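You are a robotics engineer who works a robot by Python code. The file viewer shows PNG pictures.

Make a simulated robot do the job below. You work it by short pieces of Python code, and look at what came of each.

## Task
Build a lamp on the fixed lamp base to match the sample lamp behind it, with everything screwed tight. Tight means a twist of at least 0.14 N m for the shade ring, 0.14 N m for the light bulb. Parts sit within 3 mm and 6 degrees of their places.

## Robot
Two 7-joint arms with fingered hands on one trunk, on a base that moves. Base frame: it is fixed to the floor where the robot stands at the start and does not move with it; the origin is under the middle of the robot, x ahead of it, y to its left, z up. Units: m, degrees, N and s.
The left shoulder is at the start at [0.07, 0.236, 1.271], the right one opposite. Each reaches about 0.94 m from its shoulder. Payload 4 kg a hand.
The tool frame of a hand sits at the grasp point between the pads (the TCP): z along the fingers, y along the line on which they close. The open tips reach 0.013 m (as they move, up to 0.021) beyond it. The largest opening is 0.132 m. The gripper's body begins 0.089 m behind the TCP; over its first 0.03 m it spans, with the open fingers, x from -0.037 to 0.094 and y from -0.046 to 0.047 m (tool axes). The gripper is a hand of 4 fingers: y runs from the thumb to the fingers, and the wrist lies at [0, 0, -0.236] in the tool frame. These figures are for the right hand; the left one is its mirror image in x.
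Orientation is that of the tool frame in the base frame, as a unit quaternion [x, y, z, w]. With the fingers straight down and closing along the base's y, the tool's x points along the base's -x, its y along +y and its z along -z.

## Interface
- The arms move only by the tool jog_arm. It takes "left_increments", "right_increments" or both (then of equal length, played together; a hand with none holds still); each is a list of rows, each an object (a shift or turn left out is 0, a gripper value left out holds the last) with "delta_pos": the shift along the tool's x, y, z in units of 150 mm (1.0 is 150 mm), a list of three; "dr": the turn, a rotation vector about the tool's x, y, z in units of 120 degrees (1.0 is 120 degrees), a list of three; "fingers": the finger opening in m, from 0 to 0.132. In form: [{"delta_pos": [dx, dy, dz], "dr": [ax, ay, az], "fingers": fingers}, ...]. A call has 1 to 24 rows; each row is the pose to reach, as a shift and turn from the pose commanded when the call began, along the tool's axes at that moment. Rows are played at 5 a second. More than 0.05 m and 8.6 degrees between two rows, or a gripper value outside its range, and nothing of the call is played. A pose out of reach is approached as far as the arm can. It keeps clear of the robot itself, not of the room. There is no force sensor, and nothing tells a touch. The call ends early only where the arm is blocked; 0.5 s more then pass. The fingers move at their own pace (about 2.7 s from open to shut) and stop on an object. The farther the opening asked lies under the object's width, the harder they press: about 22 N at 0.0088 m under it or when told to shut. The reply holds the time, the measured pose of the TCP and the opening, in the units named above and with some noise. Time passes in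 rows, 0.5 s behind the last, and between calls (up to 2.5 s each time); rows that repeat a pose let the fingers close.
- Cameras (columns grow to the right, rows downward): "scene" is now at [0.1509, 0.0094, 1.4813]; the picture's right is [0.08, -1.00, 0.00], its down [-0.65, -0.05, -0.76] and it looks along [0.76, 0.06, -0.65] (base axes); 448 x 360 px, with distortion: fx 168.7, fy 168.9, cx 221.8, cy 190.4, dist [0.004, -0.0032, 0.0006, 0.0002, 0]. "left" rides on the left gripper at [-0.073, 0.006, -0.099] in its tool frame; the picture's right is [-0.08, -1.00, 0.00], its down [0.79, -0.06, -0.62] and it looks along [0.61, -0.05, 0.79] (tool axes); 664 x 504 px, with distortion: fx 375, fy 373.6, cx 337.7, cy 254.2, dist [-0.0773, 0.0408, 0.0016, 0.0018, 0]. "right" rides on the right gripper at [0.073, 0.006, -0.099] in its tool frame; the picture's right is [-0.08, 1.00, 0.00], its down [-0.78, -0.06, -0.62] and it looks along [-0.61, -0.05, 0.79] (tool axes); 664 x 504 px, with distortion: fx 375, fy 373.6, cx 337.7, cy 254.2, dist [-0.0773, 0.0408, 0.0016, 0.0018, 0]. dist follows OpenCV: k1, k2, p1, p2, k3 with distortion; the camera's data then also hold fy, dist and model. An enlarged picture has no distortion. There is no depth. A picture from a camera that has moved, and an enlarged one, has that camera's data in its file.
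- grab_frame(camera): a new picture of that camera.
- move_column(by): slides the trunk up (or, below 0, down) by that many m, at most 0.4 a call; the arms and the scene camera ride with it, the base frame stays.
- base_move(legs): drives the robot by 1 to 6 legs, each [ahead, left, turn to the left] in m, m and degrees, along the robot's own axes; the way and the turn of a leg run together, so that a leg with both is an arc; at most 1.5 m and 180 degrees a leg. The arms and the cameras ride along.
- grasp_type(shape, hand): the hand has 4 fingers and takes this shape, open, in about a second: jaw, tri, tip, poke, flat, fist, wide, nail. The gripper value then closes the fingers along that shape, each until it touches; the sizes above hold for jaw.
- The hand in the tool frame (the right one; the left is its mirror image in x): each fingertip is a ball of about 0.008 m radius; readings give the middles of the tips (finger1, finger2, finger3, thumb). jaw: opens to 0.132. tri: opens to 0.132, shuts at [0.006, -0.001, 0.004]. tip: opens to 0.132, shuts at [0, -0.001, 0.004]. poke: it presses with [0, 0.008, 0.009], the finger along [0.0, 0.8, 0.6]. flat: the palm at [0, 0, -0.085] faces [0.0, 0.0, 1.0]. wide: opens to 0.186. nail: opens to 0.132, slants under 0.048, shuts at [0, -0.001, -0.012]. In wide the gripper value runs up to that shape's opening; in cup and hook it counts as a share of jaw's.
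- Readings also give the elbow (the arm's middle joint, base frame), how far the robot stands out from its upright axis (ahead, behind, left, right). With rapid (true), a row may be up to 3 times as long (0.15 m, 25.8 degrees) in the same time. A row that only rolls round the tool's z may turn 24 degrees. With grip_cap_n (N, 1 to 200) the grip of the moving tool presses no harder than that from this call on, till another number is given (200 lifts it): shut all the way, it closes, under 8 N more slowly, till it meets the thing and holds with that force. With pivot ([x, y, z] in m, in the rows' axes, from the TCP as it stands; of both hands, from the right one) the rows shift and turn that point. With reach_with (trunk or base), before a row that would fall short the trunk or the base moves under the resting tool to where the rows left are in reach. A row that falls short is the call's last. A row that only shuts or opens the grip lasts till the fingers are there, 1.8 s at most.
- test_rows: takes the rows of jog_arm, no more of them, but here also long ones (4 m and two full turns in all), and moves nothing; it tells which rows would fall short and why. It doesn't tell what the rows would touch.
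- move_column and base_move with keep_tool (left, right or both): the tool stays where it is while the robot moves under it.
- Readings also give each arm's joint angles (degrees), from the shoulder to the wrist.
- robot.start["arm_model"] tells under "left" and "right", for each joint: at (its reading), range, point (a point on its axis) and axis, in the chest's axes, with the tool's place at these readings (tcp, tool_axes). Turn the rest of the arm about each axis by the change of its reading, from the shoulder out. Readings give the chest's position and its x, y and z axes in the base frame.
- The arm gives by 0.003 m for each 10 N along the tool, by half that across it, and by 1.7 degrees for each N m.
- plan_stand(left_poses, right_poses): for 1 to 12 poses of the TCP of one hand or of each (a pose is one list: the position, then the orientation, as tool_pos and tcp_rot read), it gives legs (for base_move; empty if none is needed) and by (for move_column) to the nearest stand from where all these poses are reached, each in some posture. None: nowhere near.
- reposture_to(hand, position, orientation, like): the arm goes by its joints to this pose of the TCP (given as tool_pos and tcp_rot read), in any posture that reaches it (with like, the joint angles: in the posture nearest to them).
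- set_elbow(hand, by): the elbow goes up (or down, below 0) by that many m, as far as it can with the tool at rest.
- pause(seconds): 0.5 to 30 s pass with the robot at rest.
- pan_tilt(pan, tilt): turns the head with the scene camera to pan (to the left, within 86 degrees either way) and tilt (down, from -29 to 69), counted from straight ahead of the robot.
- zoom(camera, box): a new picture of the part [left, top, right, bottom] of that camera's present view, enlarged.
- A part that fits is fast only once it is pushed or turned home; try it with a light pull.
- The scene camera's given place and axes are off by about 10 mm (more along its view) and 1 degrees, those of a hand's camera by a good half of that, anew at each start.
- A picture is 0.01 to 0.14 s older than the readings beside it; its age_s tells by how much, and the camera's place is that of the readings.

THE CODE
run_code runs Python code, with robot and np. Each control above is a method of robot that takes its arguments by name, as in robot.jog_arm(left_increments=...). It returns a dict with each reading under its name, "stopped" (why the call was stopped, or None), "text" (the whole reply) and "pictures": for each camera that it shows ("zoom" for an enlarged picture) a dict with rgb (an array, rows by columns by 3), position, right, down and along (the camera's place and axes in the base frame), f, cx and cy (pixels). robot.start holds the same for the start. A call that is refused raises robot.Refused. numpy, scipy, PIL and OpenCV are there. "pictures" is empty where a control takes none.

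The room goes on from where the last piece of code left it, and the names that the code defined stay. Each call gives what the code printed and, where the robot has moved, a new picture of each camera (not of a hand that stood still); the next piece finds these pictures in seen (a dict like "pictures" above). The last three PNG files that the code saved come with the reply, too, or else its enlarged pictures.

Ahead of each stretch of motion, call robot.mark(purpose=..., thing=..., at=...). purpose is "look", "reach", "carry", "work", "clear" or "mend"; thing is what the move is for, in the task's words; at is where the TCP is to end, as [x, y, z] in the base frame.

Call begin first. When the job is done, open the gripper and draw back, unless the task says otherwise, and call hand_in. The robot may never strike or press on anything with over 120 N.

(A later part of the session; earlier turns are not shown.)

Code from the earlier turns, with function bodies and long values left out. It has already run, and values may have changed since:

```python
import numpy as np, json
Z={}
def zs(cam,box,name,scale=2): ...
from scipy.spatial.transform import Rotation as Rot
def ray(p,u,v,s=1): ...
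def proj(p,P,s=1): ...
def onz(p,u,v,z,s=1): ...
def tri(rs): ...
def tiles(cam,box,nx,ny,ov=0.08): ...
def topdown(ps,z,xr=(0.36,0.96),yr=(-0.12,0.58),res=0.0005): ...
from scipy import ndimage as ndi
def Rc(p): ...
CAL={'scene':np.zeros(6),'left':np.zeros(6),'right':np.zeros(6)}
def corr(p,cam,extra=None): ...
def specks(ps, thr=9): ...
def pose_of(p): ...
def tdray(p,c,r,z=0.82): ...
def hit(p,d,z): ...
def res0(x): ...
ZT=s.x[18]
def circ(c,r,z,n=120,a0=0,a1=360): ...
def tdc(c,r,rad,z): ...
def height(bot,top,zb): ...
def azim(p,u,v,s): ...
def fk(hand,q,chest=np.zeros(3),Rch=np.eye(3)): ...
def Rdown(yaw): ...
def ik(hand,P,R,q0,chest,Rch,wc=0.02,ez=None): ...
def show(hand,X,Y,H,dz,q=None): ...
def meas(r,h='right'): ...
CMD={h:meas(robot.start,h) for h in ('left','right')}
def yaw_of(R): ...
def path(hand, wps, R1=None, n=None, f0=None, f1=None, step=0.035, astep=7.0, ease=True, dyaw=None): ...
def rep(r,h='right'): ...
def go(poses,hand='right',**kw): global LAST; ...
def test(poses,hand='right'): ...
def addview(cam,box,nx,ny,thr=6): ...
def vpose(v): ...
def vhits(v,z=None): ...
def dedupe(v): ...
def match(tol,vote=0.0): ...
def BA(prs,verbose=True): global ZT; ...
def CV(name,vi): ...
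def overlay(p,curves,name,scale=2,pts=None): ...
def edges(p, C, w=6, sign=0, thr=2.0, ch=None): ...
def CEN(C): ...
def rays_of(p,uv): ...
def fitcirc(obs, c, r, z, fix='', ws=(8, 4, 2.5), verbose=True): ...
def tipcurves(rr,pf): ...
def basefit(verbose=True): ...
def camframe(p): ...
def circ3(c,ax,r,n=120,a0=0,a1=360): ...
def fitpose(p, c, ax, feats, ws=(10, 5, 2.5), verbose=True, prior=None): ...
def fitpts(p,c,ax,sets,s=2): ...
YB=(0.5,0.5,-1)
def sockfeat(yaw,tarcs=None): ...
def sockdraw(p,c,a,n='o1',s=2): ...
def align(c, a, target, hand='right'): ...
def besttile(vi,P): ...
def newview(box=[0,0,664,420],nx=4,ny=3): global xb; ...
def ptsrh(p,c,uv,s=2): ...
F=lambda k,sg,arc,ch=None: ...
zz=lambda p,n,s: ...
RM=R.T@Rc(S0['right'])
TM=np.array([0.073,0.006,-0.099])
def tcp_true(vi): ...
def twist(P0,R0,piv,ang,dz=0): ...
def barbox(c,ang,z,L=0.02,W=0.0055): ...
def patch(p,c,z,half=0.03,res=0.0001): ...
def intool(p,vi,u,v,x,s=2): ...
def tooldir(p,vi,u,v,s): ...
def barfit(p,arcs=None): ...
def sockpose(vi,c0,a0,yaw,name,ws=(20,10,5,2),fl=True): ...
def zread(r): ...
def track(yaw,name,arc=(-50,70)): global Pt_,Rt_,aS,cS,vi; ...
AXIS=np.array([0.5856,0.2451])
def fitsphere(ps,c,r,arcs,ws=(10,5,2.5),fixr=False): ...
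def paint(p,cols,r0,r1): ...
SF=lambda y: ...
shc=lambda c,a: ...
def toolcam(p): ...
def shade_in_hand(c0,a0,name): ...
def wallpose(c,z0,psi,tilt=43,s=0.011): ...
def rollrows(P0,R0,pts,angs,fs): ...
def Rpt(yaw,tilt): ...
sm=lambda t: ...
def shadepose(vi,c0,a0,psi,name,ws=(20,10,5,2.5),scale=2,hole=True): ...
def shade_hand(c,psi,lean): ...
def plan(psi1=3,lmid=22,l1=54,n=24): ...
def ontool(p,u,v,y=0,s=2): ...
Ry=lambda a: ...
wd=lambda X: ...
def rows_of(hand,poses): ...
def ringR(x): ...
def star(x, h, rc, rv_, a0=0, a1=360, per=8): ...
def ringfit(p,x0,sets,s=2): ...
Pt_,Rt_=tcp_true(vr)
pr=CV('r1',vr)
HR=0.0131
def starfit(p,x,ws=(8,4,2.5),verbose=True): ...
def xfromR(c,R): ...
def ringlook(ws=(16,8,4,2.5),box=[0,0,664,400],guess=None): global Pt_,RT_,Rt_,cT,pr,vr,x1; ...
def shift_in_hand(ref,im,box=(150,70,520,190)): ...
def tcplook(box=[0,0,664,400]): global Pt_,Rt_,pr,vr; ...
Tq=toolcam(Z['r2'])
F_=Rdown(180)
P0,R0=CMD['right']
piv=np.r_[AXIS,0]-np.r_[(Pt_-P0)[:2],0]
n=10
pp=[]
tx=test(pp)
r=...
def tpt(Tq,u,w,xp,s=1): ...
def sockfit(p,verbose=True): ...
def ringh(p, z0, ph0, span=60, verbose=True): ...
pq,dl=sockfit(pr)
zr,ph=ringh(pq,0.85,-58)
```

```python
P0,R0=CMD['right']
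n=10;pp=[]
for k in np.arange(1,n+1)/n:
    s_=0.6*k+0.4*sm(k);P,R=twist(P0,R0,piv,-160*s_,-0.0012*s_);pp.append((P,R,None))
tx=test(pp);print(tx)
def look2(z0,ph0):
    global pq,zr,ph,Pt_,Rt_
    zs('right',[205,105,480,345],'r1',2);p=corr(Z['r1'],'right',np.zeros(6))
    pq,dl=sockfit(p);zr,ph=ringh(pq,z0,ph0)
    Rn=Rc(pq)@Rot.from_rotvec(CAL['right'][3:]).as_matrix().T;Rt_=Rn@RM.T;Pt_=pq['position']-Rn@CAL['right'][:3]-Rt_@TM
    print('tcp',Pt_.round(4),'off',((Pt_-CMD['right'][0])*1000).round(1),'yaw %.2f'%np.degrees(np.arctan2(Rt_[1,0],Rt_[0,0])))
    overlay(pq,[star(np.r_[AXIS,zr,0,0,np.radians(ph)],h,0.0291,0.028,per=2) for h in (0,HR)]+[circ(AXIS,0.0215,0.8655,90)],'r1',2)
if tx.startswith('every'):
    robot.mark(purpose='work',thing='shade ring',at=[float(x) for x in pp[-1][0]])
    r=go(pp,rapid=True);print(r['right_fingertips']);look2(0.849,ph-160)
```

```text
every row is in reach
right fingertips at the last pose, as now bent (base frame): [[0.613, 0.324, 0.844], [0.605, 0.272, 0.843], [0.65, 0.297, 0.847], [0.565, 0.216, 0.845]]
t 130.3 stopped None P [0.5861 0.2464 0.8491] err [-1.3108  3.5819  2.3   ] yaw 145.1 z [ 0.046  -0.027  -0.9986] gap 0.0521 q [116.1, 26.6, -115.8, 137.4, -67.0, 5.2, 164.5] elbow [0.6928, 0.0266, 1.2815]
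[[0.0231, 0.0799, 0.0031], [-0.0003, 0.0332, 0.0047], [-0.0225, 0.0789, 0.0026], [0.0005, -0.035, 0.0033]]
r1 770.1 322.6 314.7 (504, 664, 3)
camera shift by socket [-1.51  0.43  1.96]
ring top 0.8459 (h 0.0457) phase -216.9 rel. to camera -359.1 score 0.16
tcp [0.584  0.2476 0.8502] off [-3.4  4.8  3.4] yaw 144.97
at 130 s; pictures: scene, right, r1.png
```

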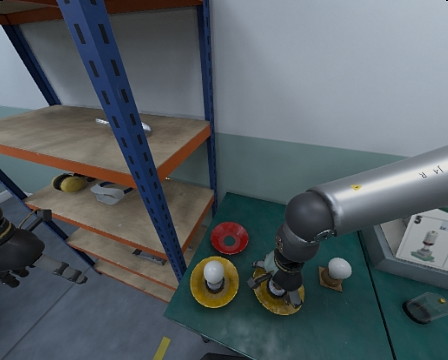

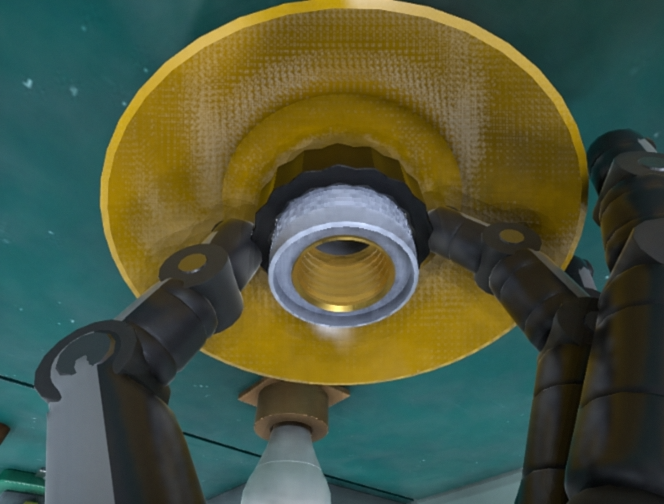

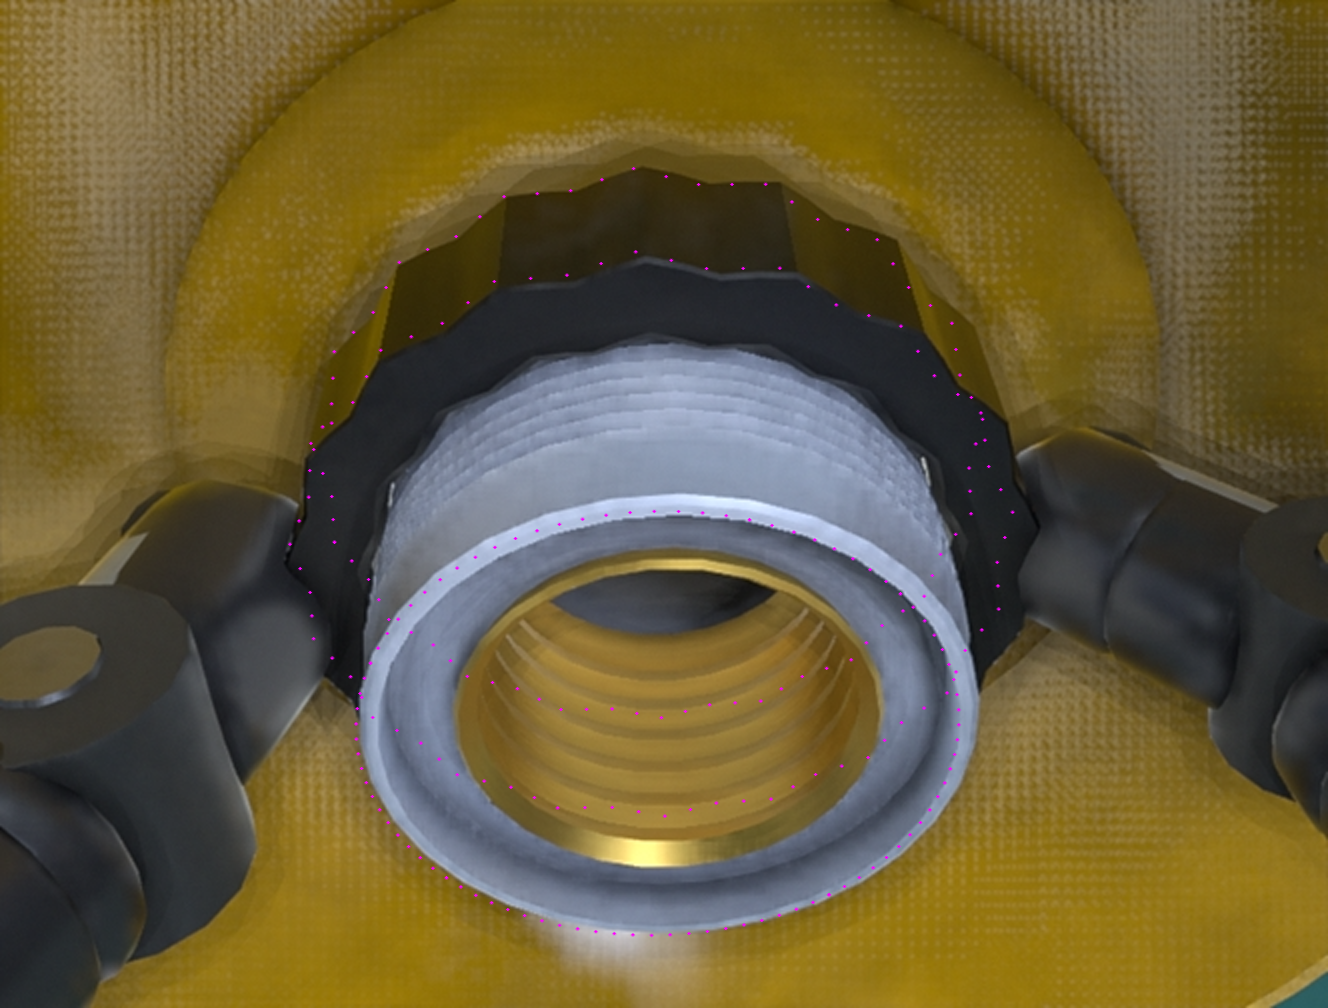

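```python
def sockfit(p,verbose=True):
    ca=np.degrees(np.arctan2(*(p['position'][:2]-AXIS)[::-1]))
    x=fitcirc([(p,-1,[(ca-65,ca+65)]),(p,1,[(ca+95,ca+265)],YB)],AXIS,0.0215,0.8655,fix='r',ws=(10,5,2),verbose=verbose);dl=np.array([AXIS[0]-x[0],AXIS[1]-x[1],0.8655-x[3]])
    q_=dict(p);q_['position']=p['position']+dl
    return q_,dl
look2(0.849,-217)
```

```text
r1 770.1 322.6 314.7 (504, 664, 3)
c [0.5856 0.2469] dia 0.0430 z 0.8653 (h 0.0651) n [52, 68] med 0.04
ring top 0.8494 (h 0.0492) phase -216.7 rel. to camera -359.5 score 0.28
tcp [0.5856 0.2454 0.8484] off [-1.8  2.6  1.6] yaw 144.97
at 130 s; pictures: r1.png
```

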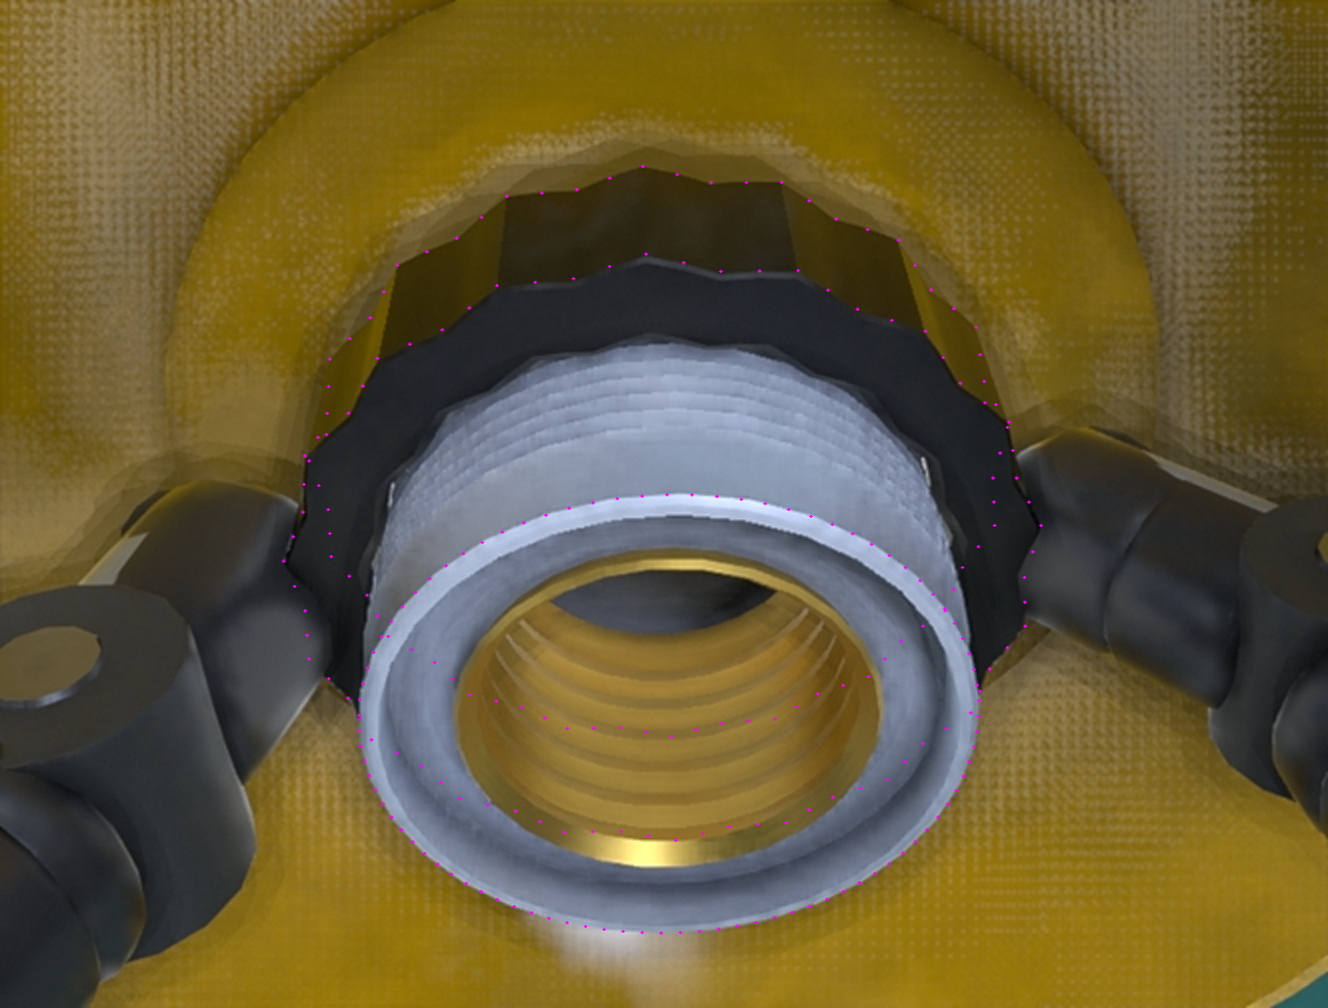

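```python
OFF=np.array([-0.0019,0.0025,0.0006])
def windback(yaw1,ztcp,lift=0.016,fo=0.066,n=17,tipc=np.array([0,-0.0008,0])):
    P0,R0=CMD['right'];yaw0=np.degrees(np.arctan2(R0[1,0],R0[0,0]));tl=Rot.from_matrix(Rdown(yaw0).T@R0).as_rotvec()
    out=[(P0,R0,fo),(P0+[0,0,lift*0.5],R0,fo)]
    for k in np.arange(1,n+1)/n:
        s_=0.55*k+0.45*sm(k);R=Rdown(yaw0+(yaw1-yaw0)*s_)@Rot.from_rotvec(tl*(1-sm(k*2))).as_matrix()
        Pe=np.r_[AXIS,ztcp]-R@tipc-OFF;w=sm(k*3);xy=P0[:2]*(1-w)+Pe[:2]*w
        z=P0[2]+lift+(Pe[2]-P0[2]-lift)*sm((k-0.5)/0.5)
        out.append((np.r_[xy,z],R,fo))
    return out
pp=windback(475,0.8498)
print(np.round([np.array(x['dr'])[2]*120 for x in rows_of('right',pp)],0),[round(p[0][2],4) for p in pp])
tx=test(pp);print(tx)
if tx.startswith('every'):
    robot.mark(purpose='reach',thing='shade ring',at=[float(x) for x in pp[-1][0]])
    r=go(pp,rapid=True);print(r['right_fingertips']);look2(0.849,ph+320)
```

```text
[   0.    0.  -12.  -27.  -44.  -63.  -84. -106. -129. -153. -177. -200. -223. -245. -266. -285. -302. -317. -328.] [np.float64(0.8468), np.float64(0.8548), np.float64(0.8628), np.float64(0.8628), np.float64(0.8628), np.float64(0.8628), np.float64(0.8628), np.float64(0.8628), np.float64(0.8628), np.float64(0.8628), np.float64(0.8627), np.float64(0.8617), np.float64(0.86), np.float64(0.8578), np.float64(0.8554), np.float64(0.8531), np.float64(0.8511), np.float64(0.8497), np.float64(0.8492)]
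every row is in reach
right fingertips at the last pose, as now bent (base frame): [[0.65, 0.3, 0.848], [0.617, 0.26, 0.846], [0.668, 0.258, 0.848], [0.554, 0.231, 0.848]]
t 135.6 stopped None P [0.5879 0.2465 0.8505] err [-0.325   3.5619  1.3   ] yaw 114.9 z [ 0.0034 -0.0022 -1.    ] gap 0.0664 q [125.3, 25.2, -126.1, 137.3, -54.6, 8.3, -167.4] elbow [0.6698, 0.0218, 1.3248]
[[0.0234, 0.1023, -0.0121], [-0.0002, 0.0417, 0.0053], [-0.0236, 0.1012, -0.0112], [0.0002, -0.0432, 0.0044]]
r1 770.1 322.6 314.7 (504, 664, 3)
c [0.5856 0.2452] dia 0.0430 z 0.8660 (h 0.0658) n [52, 68] med 0.03
ring top 0.8494 (h 0.0492) phase 103.3 rel. to camera -8.0 score 0.23
tcp [0.587  0.2458 0.8503] off [-1.2  2.8  1.1] yaw 114.77
at 136 s; pictures: scene, right, r1.png
```

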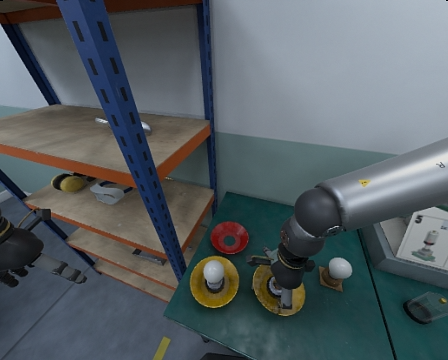

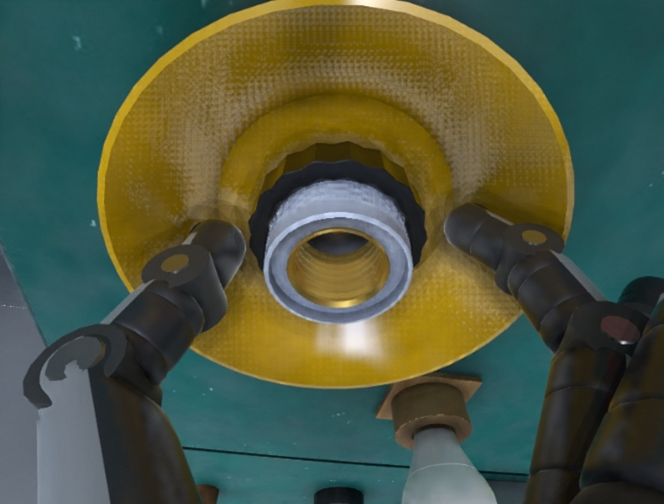

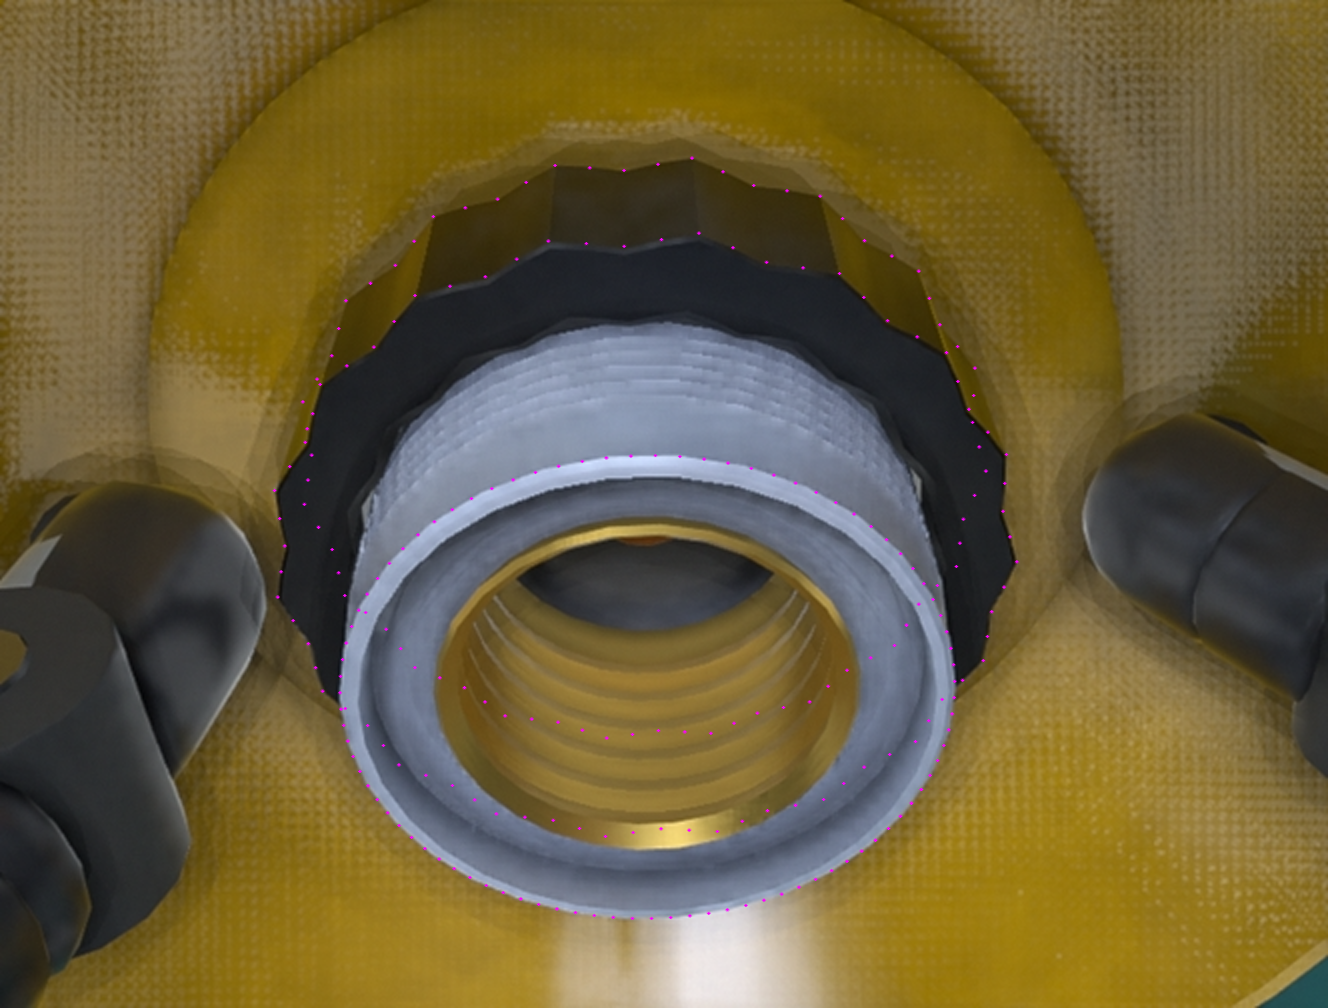

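```python
P0,R0=CMD['right'];OFF=Pt_-P0
P1=np.r_[AXIS,0.8497]-R0@[0,-0.0003,0]-OFF
robot.mark(purpose='work',thing='shade ring',at=[float(x) for x in P1])
r=go([(P1,R0,0.025)]*4,grip_cap_n=12);print(r['right_fingertips']);look2(0.849,ph)
```

```text
t 136.9 stopped None P [0.5862 0.2456 0.8498] err [-0.8699  3.217   1.156 ] yaw 114.6 z [ 0.0006 -0.0028 -1.    ] gap 0.0503 q [125.1, 25.1, -126.1, 137.5, -54.6, 8.1, -166.9] elbow [0.6719, 0.0258, 1.3248]
[[0.0236, 0.0953, -0.0056], [-0.0002, 0.033, 0.0052], [-0.0229, 0.092, -0.0031], [-0.0002, -0.036, 0.0038]]
r1 770.1 322.6 314.7 (504, 664, 3)
c [0.5857 0.2445] dia 0.0430 z 0.8654 (h 0.0652) n [52, 68] med 0.03
ring top 0.8494 (h 0.0492) phase 103.5 rel. to camera -8.8 score 0.24
tcp [0.5856 0.245  0.8489] off [-1.4  2.6  0.3] yaw 114.53
at 137 s; pictures: scene, right, r1.png
```

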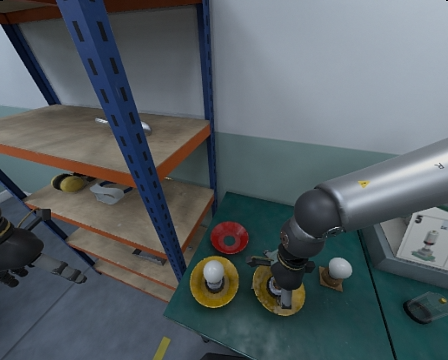

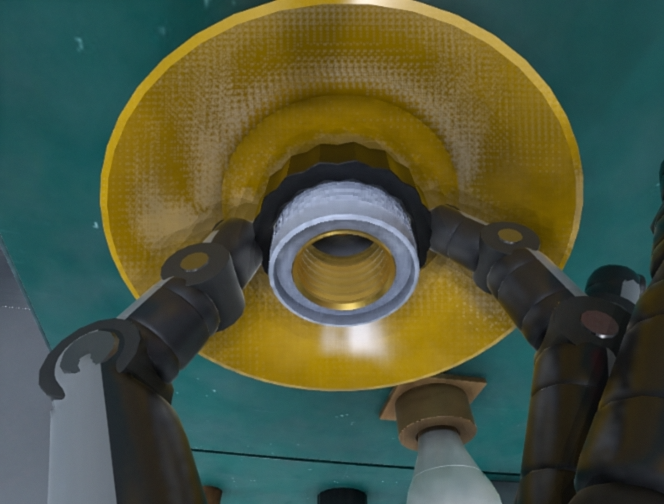

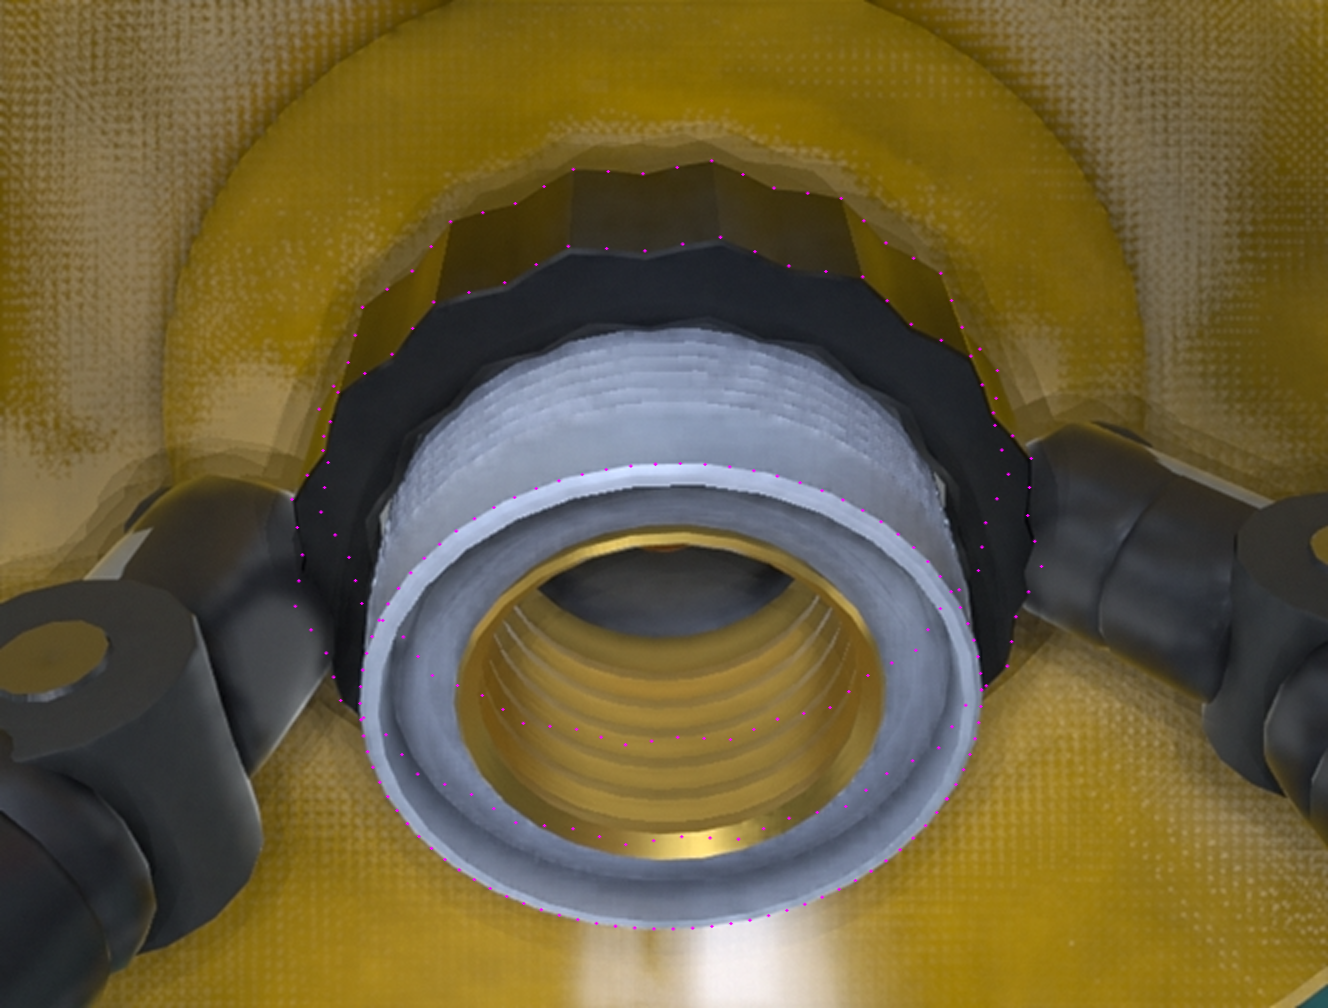

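```python
r=robot.grab_frame(camera='right');print(r['text'][:900])
```

```text
taken
at 137 s; pictures: none, as the robot has not moved
```

```python
def stroke(ang,dz,n,f=None,ease=0.4):
    P0,R0=CMD['right'];piv=np.r_[AXIS,0]-np.r_[OFF[:2],0];out=[]
    for k in np.arange(1,n+1)/n:
        s_=(1-ease)*k+ease*sm(k);P,R=twist(P0,R0,piv,-ang*s_,-dz*s_);out.append((P,R,f))
    return out
pp=stroke(190,0.0011,10)
robot.mark(purpose='work',thing='shade ring',at=[float(x) for x in pp[-1][0]])
r=go(pp,rapid=True);print(r['right_fingertips']);look2(0.8485,ph-190)
```

```text
t 139.3 stopped None P [0.5848 0.2459 0.85  ] err [-1.7082  3.7214  2.456 ] yaw -75.5 z [ 0.0009  0.0044 -1.    ] gap 0.0497 q [119.0, 28.8, -119.3, 137.7, -61.7, 6.7, 22.4] elbow [0.6845, 0.011, 1.2924]
[[0.0226, 0.0783, 0.0034], [-0.0002, 0.033, 0.0052], [-0.0237, 0.0881, 0.0005], [-0.0002, -0.036, 0.0038]]
r1 770.1 322.6 314.7 (504, 664, 3)
c [0.585  0.2455] dia 0.0430 z 0.8658 (h 0.0656) n [52, 68] med 0.03
ring top 0.8485 (h 0.0483) phase -86.0 rel. to camera -8.1 score 0.18
tcp [0.5856 0.2452 0.8478] off [-0.9  3.   0.3] yaw -75.49
at 139 s; pictures: scene, right, r1.png
```

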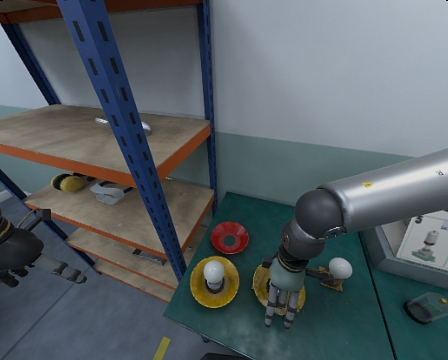

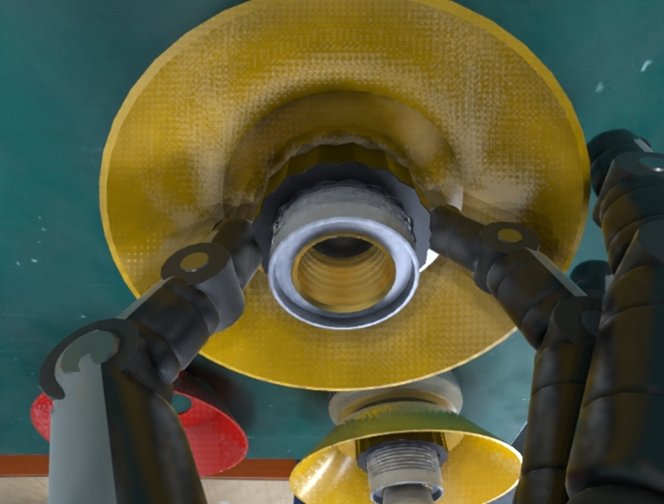

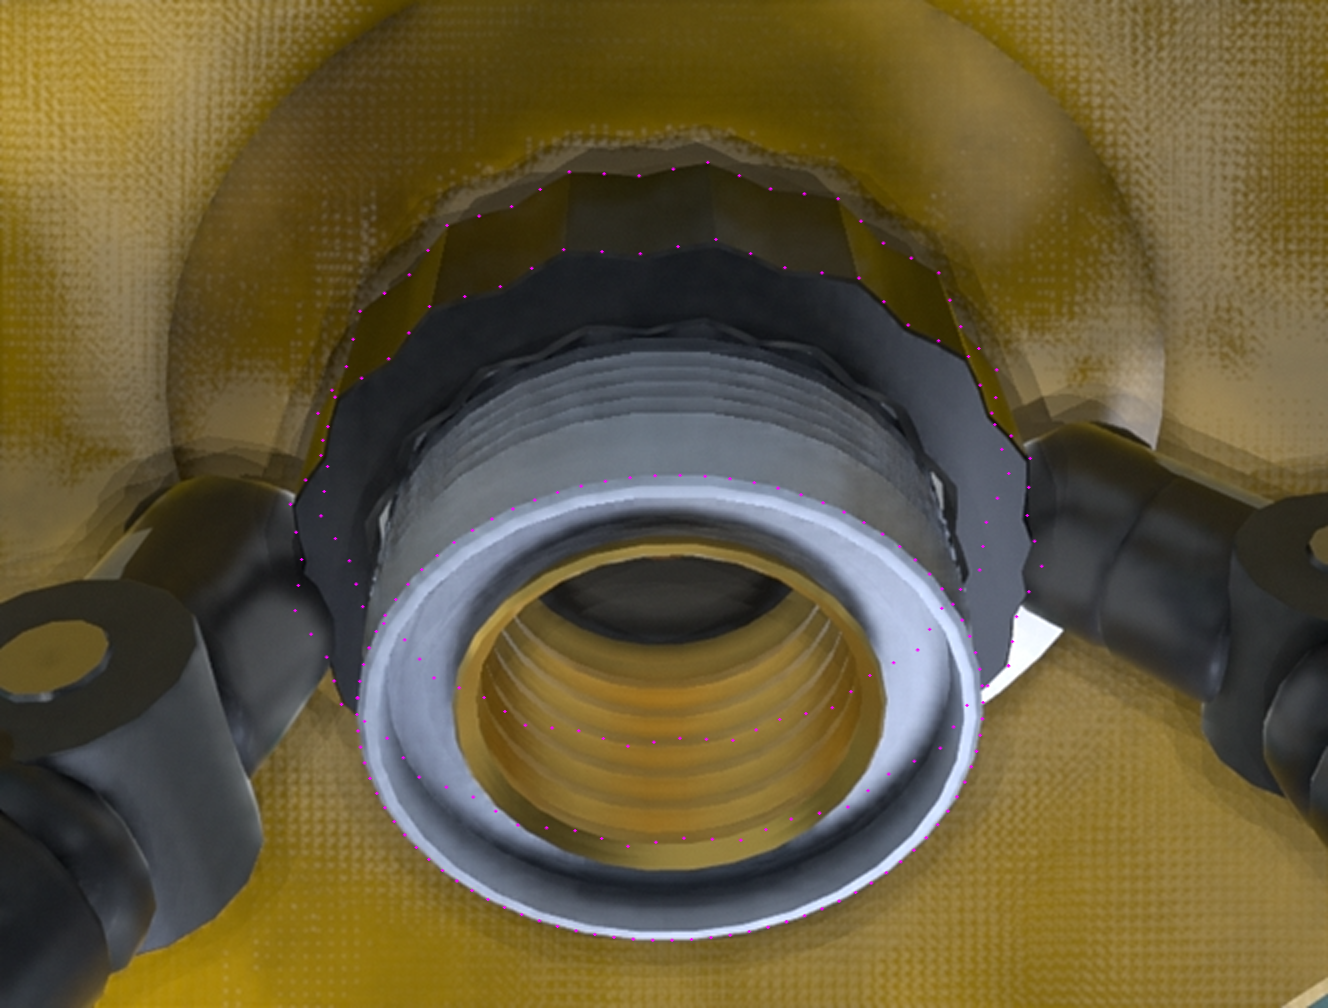

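```python
OFF=np.array([-0.0012,0.0028,0.0006])
pp=stroke(145,0.0007,8)
robot.mark(purpose='work',thing='shade ring',at=[float(x) for x in pp[-1][0]])
r=go(pp,rapid=True);print(r['right_fingertips']);look2(0.8478,ph-145)
```

```text
t 141.2 stopped None P [0.5863 0.2455 0.8482] err [-0.6694  2.9332  1.356 ] yaw 139.9 z [ 0.0012 -0.0026 -1.    ] gap 0.05 q [115.3, 30.2, -114.8, 137.2, -66.7, 6.5, 166.9] elbow [0.6962, 0.0026, 1.2699]
[[0.0226, 0.0783, 0.0034], [-0.0002, 0.033, 0.0052], [-0.0237, 0.0881, 0.0005], [-0.0001, -0.0344, 0.0044]]
r1 770.1 322.6 314.7 (504, 664, 3)
c [0.585  0.2458] dia 0.0430 z 0.8667 (h 0.0665) n [52, 68] med 0.03
ring top 0.8475 (h 0.0473) phase -230.7 rel. to camera -368.4 score 0.27
tcp [0.5854 0.2443 0.8472] off [-1.6  1.8  0.4] yaw 139.67
at 141 s; pictures: scene, right, r1.png
```

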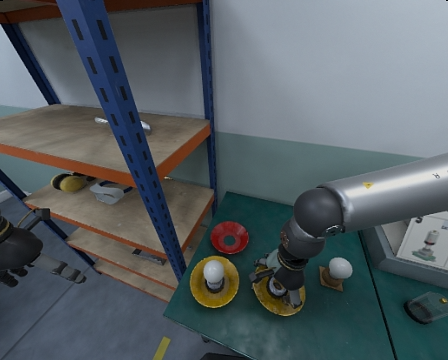

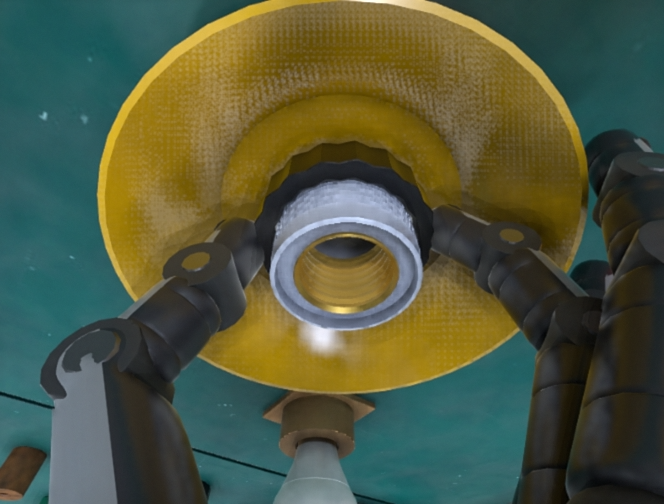

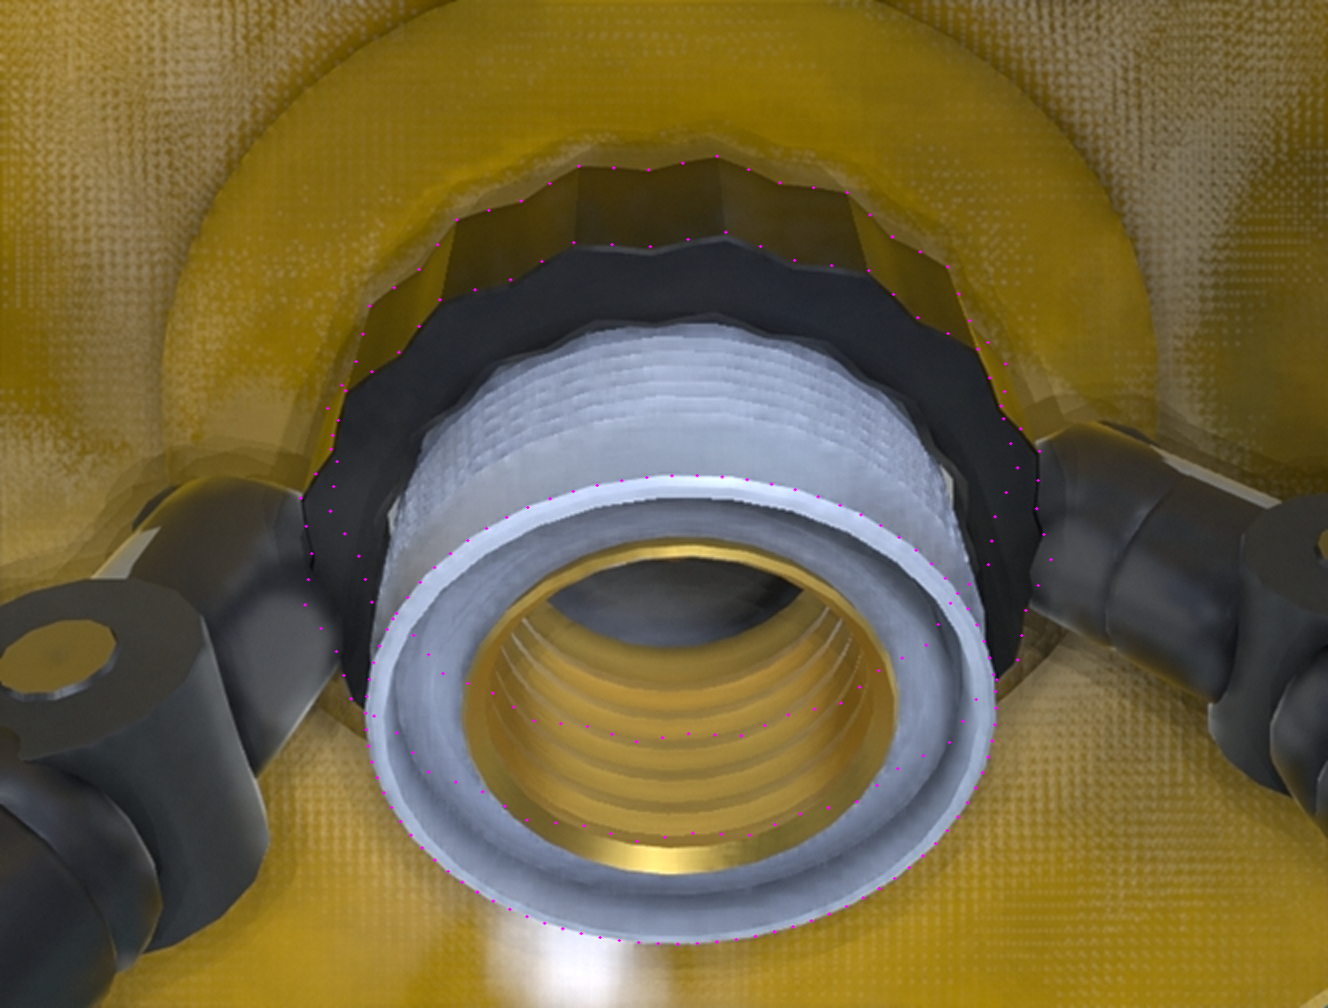

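```python
OFF=np.array([-0.0013,0.0027,0.0007])
pp=windback(474.7,0.8482,lift=0.017,tipc=np.array([0,-0.0003,0]))
tx=test(pp);print(tx)
if tx.startswith('every'):
    robot.mark(purpose='reach',thing='shade ring',at=[float(x) for x in pp[-1][0]])
    r=go(pp,rapid=True);print(r['right_fingertips']);look2(0.8475,ph+340)
    P0,R0=CMD['right'];OFF=Pt_-P0
    P1=np.r_[AXIS,0.8481]-R0@[0,-0.0003,0]-OFF;print((P1-P0)*1000)
    if np.linalg.norm(P1-P0)<0.002:
        robot.mark(purpose='work',thing='shade ring',at=[float(x) for x in P1])
        r=go([(P1,R0,0.025)]*4,grip_cap_n=10);print(r['right_fingertips'])
        pp=stroke(200,0.0011,11);r=go(pp,rapid=True);print(r['right_fingertips']);look2(0.8465,ph-200)
```

```text
every row is in reach
right fingertips at the last pose, as now bent (base frame): [[0.648, 0.299, 0.846], [0.616, 0.259, 0.844], [0.675, 0.261, 0.849], [0.554, 0.231, 0.845]]
t 146.4 stopped None P [0.5864 0.2467 0.8497] err [-0.7726  4.1746  2.2   ] yaw 114.9 z [ 0.0006 -0.0028 -1.    ] gap 0.0657 q [124.7, 25.4, -125.7, 137.5, -55.0, 8.0, -167.1] elbow [0.6739, 0.0242, 1.3187]
[[0.0225, 0.1019, -0.0109], [-0.0008, 0.0415, 0.005], [-0.0228, 0.1006, -0.0098], [-0.0006, -0.0419, 0.0038]]
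r1 770.1 322.6 314.7 (504, 664, 3)
c [0.586  0.2451] dia 0.0430 z 0.8659 (h 0.0656) n [52, 68] med 0.03
ring top 0.8475 (h 0.0473) phase 109.4 rel. to camera -2.9 score 0.25
tcp [0.5853 0.2453 0.8488] off [-1.9  2.8  1.3] yaw 114.65
[ 0.5885 -0.0619 -0.7251]
t 147.7 stopped None P [0.5866 0.2447 0.8493] err [-1.1611  2.2366  2.5251] yaw 114.5 z [ 0.0006 -0.0028 -1.    ] gap 0.0516 q [124.5, 25.5, -125.8, 137.5, -55.0, 7.8, -167.0] elbow [0.6745, 0.0223, 1.318]
[[0.0232, 0.0928, -0.0031], [0.0006, 0.0328, 0.0051], [-0.0229, 0.0897, -0.0029], [0.0003, -0.0357, 0.0033]]
t 150.3 stopped None P [0.5855 0.2464 0.8466] err [-1.6895  4.0865  0.9251] yaw -85.9 z [ 0.004   0.0072 -1.    ] gap 0.0507 q [117.7, 29.1, -118.4, 137.5, -62.8, 5.9, 32.6] elbow [0.6901, 0.0107, 1.2845]
[[0.0225, 0.0778, 0.0039], [0.0006, 0.0328, 0.0051], [-0.0233, 0.0777, 0.0024], [0.0001, -0.0358, 0.004]]
r1 770.1 322.6 314.7 (504, 664, 3)
c [0.5859 0.245 ] dia 0.0430 z 0.8662 (h 0.0659) n [52, 68] med 0.02
ring top 0.8463 (h 0.0461) phase -89.8 rel. to camera -1.6 score 0.18
tcp [0.5859 0.2451 0.8463] off [-1.3  2.8  0.6] yaw -85.88
at 150 s; pictures: scene, right, r1.png
```

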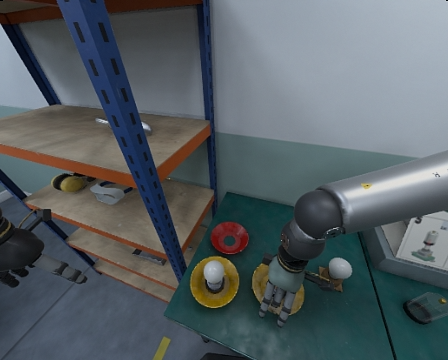

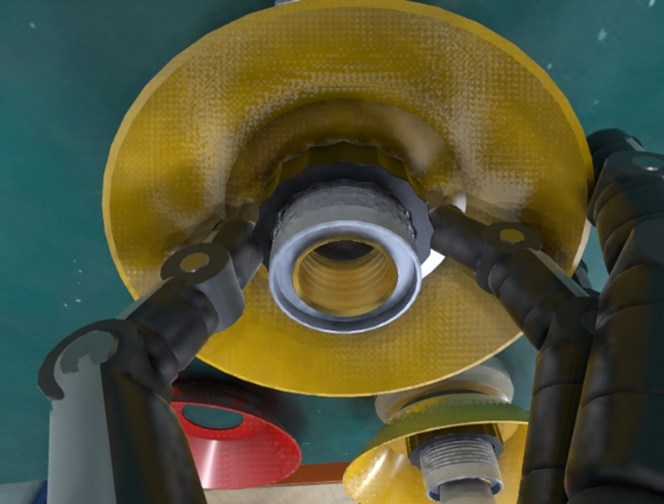

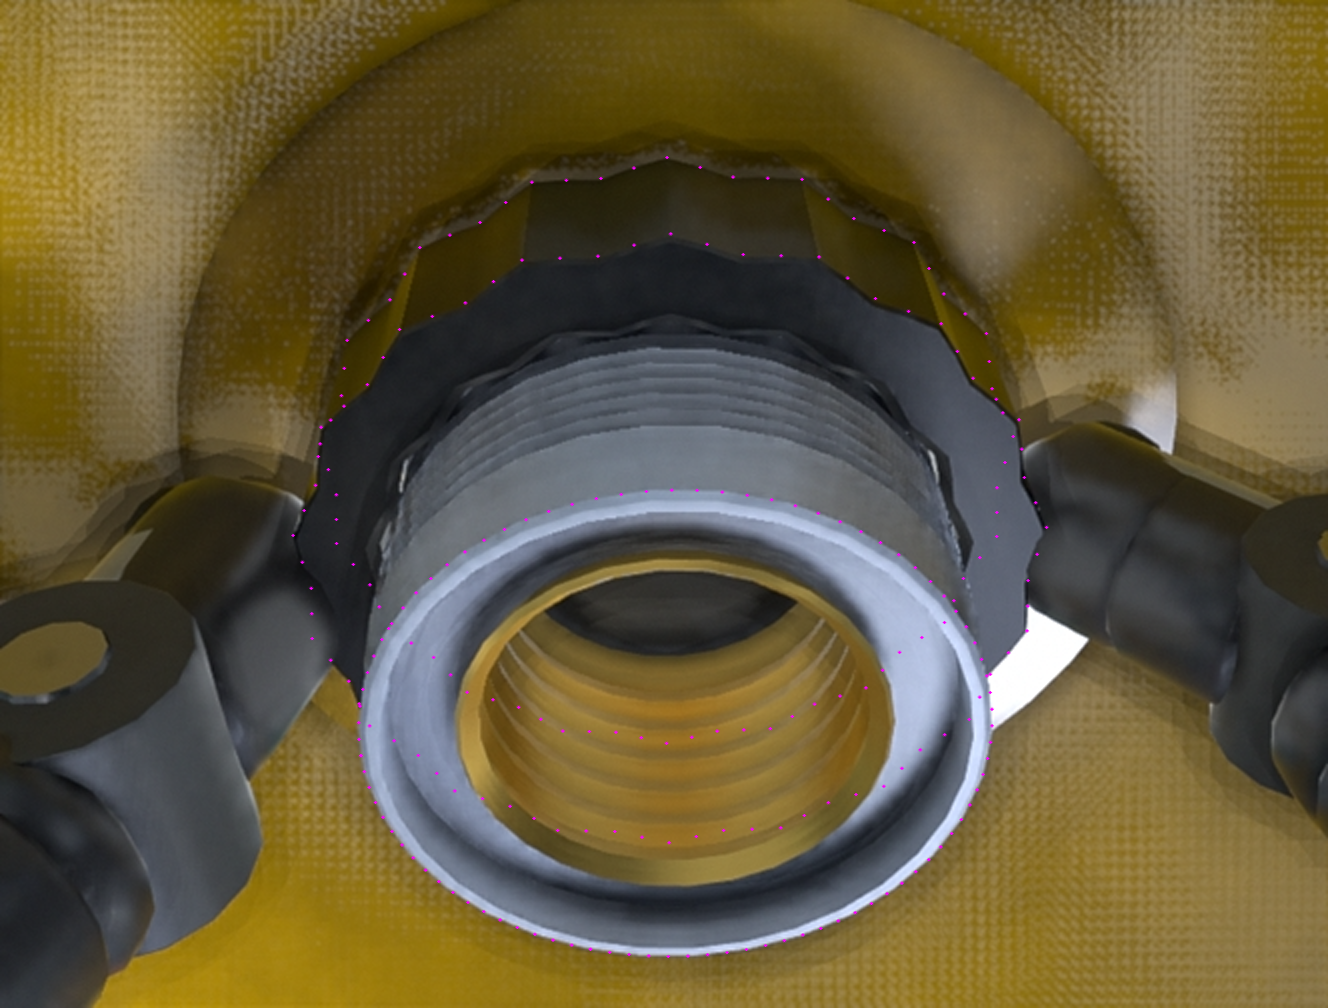

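```python
OFF=np.array([-0.0013,0.0027,0.0006])
pp=stroke(135,0.0005,9)
robot.mark(purpose='work',thing='shade ring',at=[float(x) for x in pp[-1][0]])
r=go(pp,rapid=True);print(r['right_fingertips']);look2(0.8456,ph-135)
```

```text
t 152.6 stopped None P [0.5858 0.2452 0.8461] err [-0.8341  2.9436  0.9251] yaw 139.3 z [ 0.0019 -0.0007 -1.    ] gap 0.0506 q [113.8, 30.6, -113.7, 137.2, -67.7, 5.6, 167.1] elbow [0.6961, 0.0044, 1.2646]
[[0.0225, 0.0778, 0.0039], [0.0, 0.0339, 0.005], [-0.0233, 0.0777, 0.0024], [0.0004, -0.0347, 0.004]]
r1 770.1 322.6 314.7 (504, 664, 3)
c [0.5853 0.2451] dia 0.0430 z 0.8657 (h 0.0655) n [52, 68] med 0.03
ring top 0.8455 (h 0.0453) phase -224.3 rel. to camera -361.9 score 0.30
tcp [0.5852 0.2447 0.8457] off [-1.4  2.4  0.5] yaw 139.26
at 153 s; pictures: scene, right, r1.png
```

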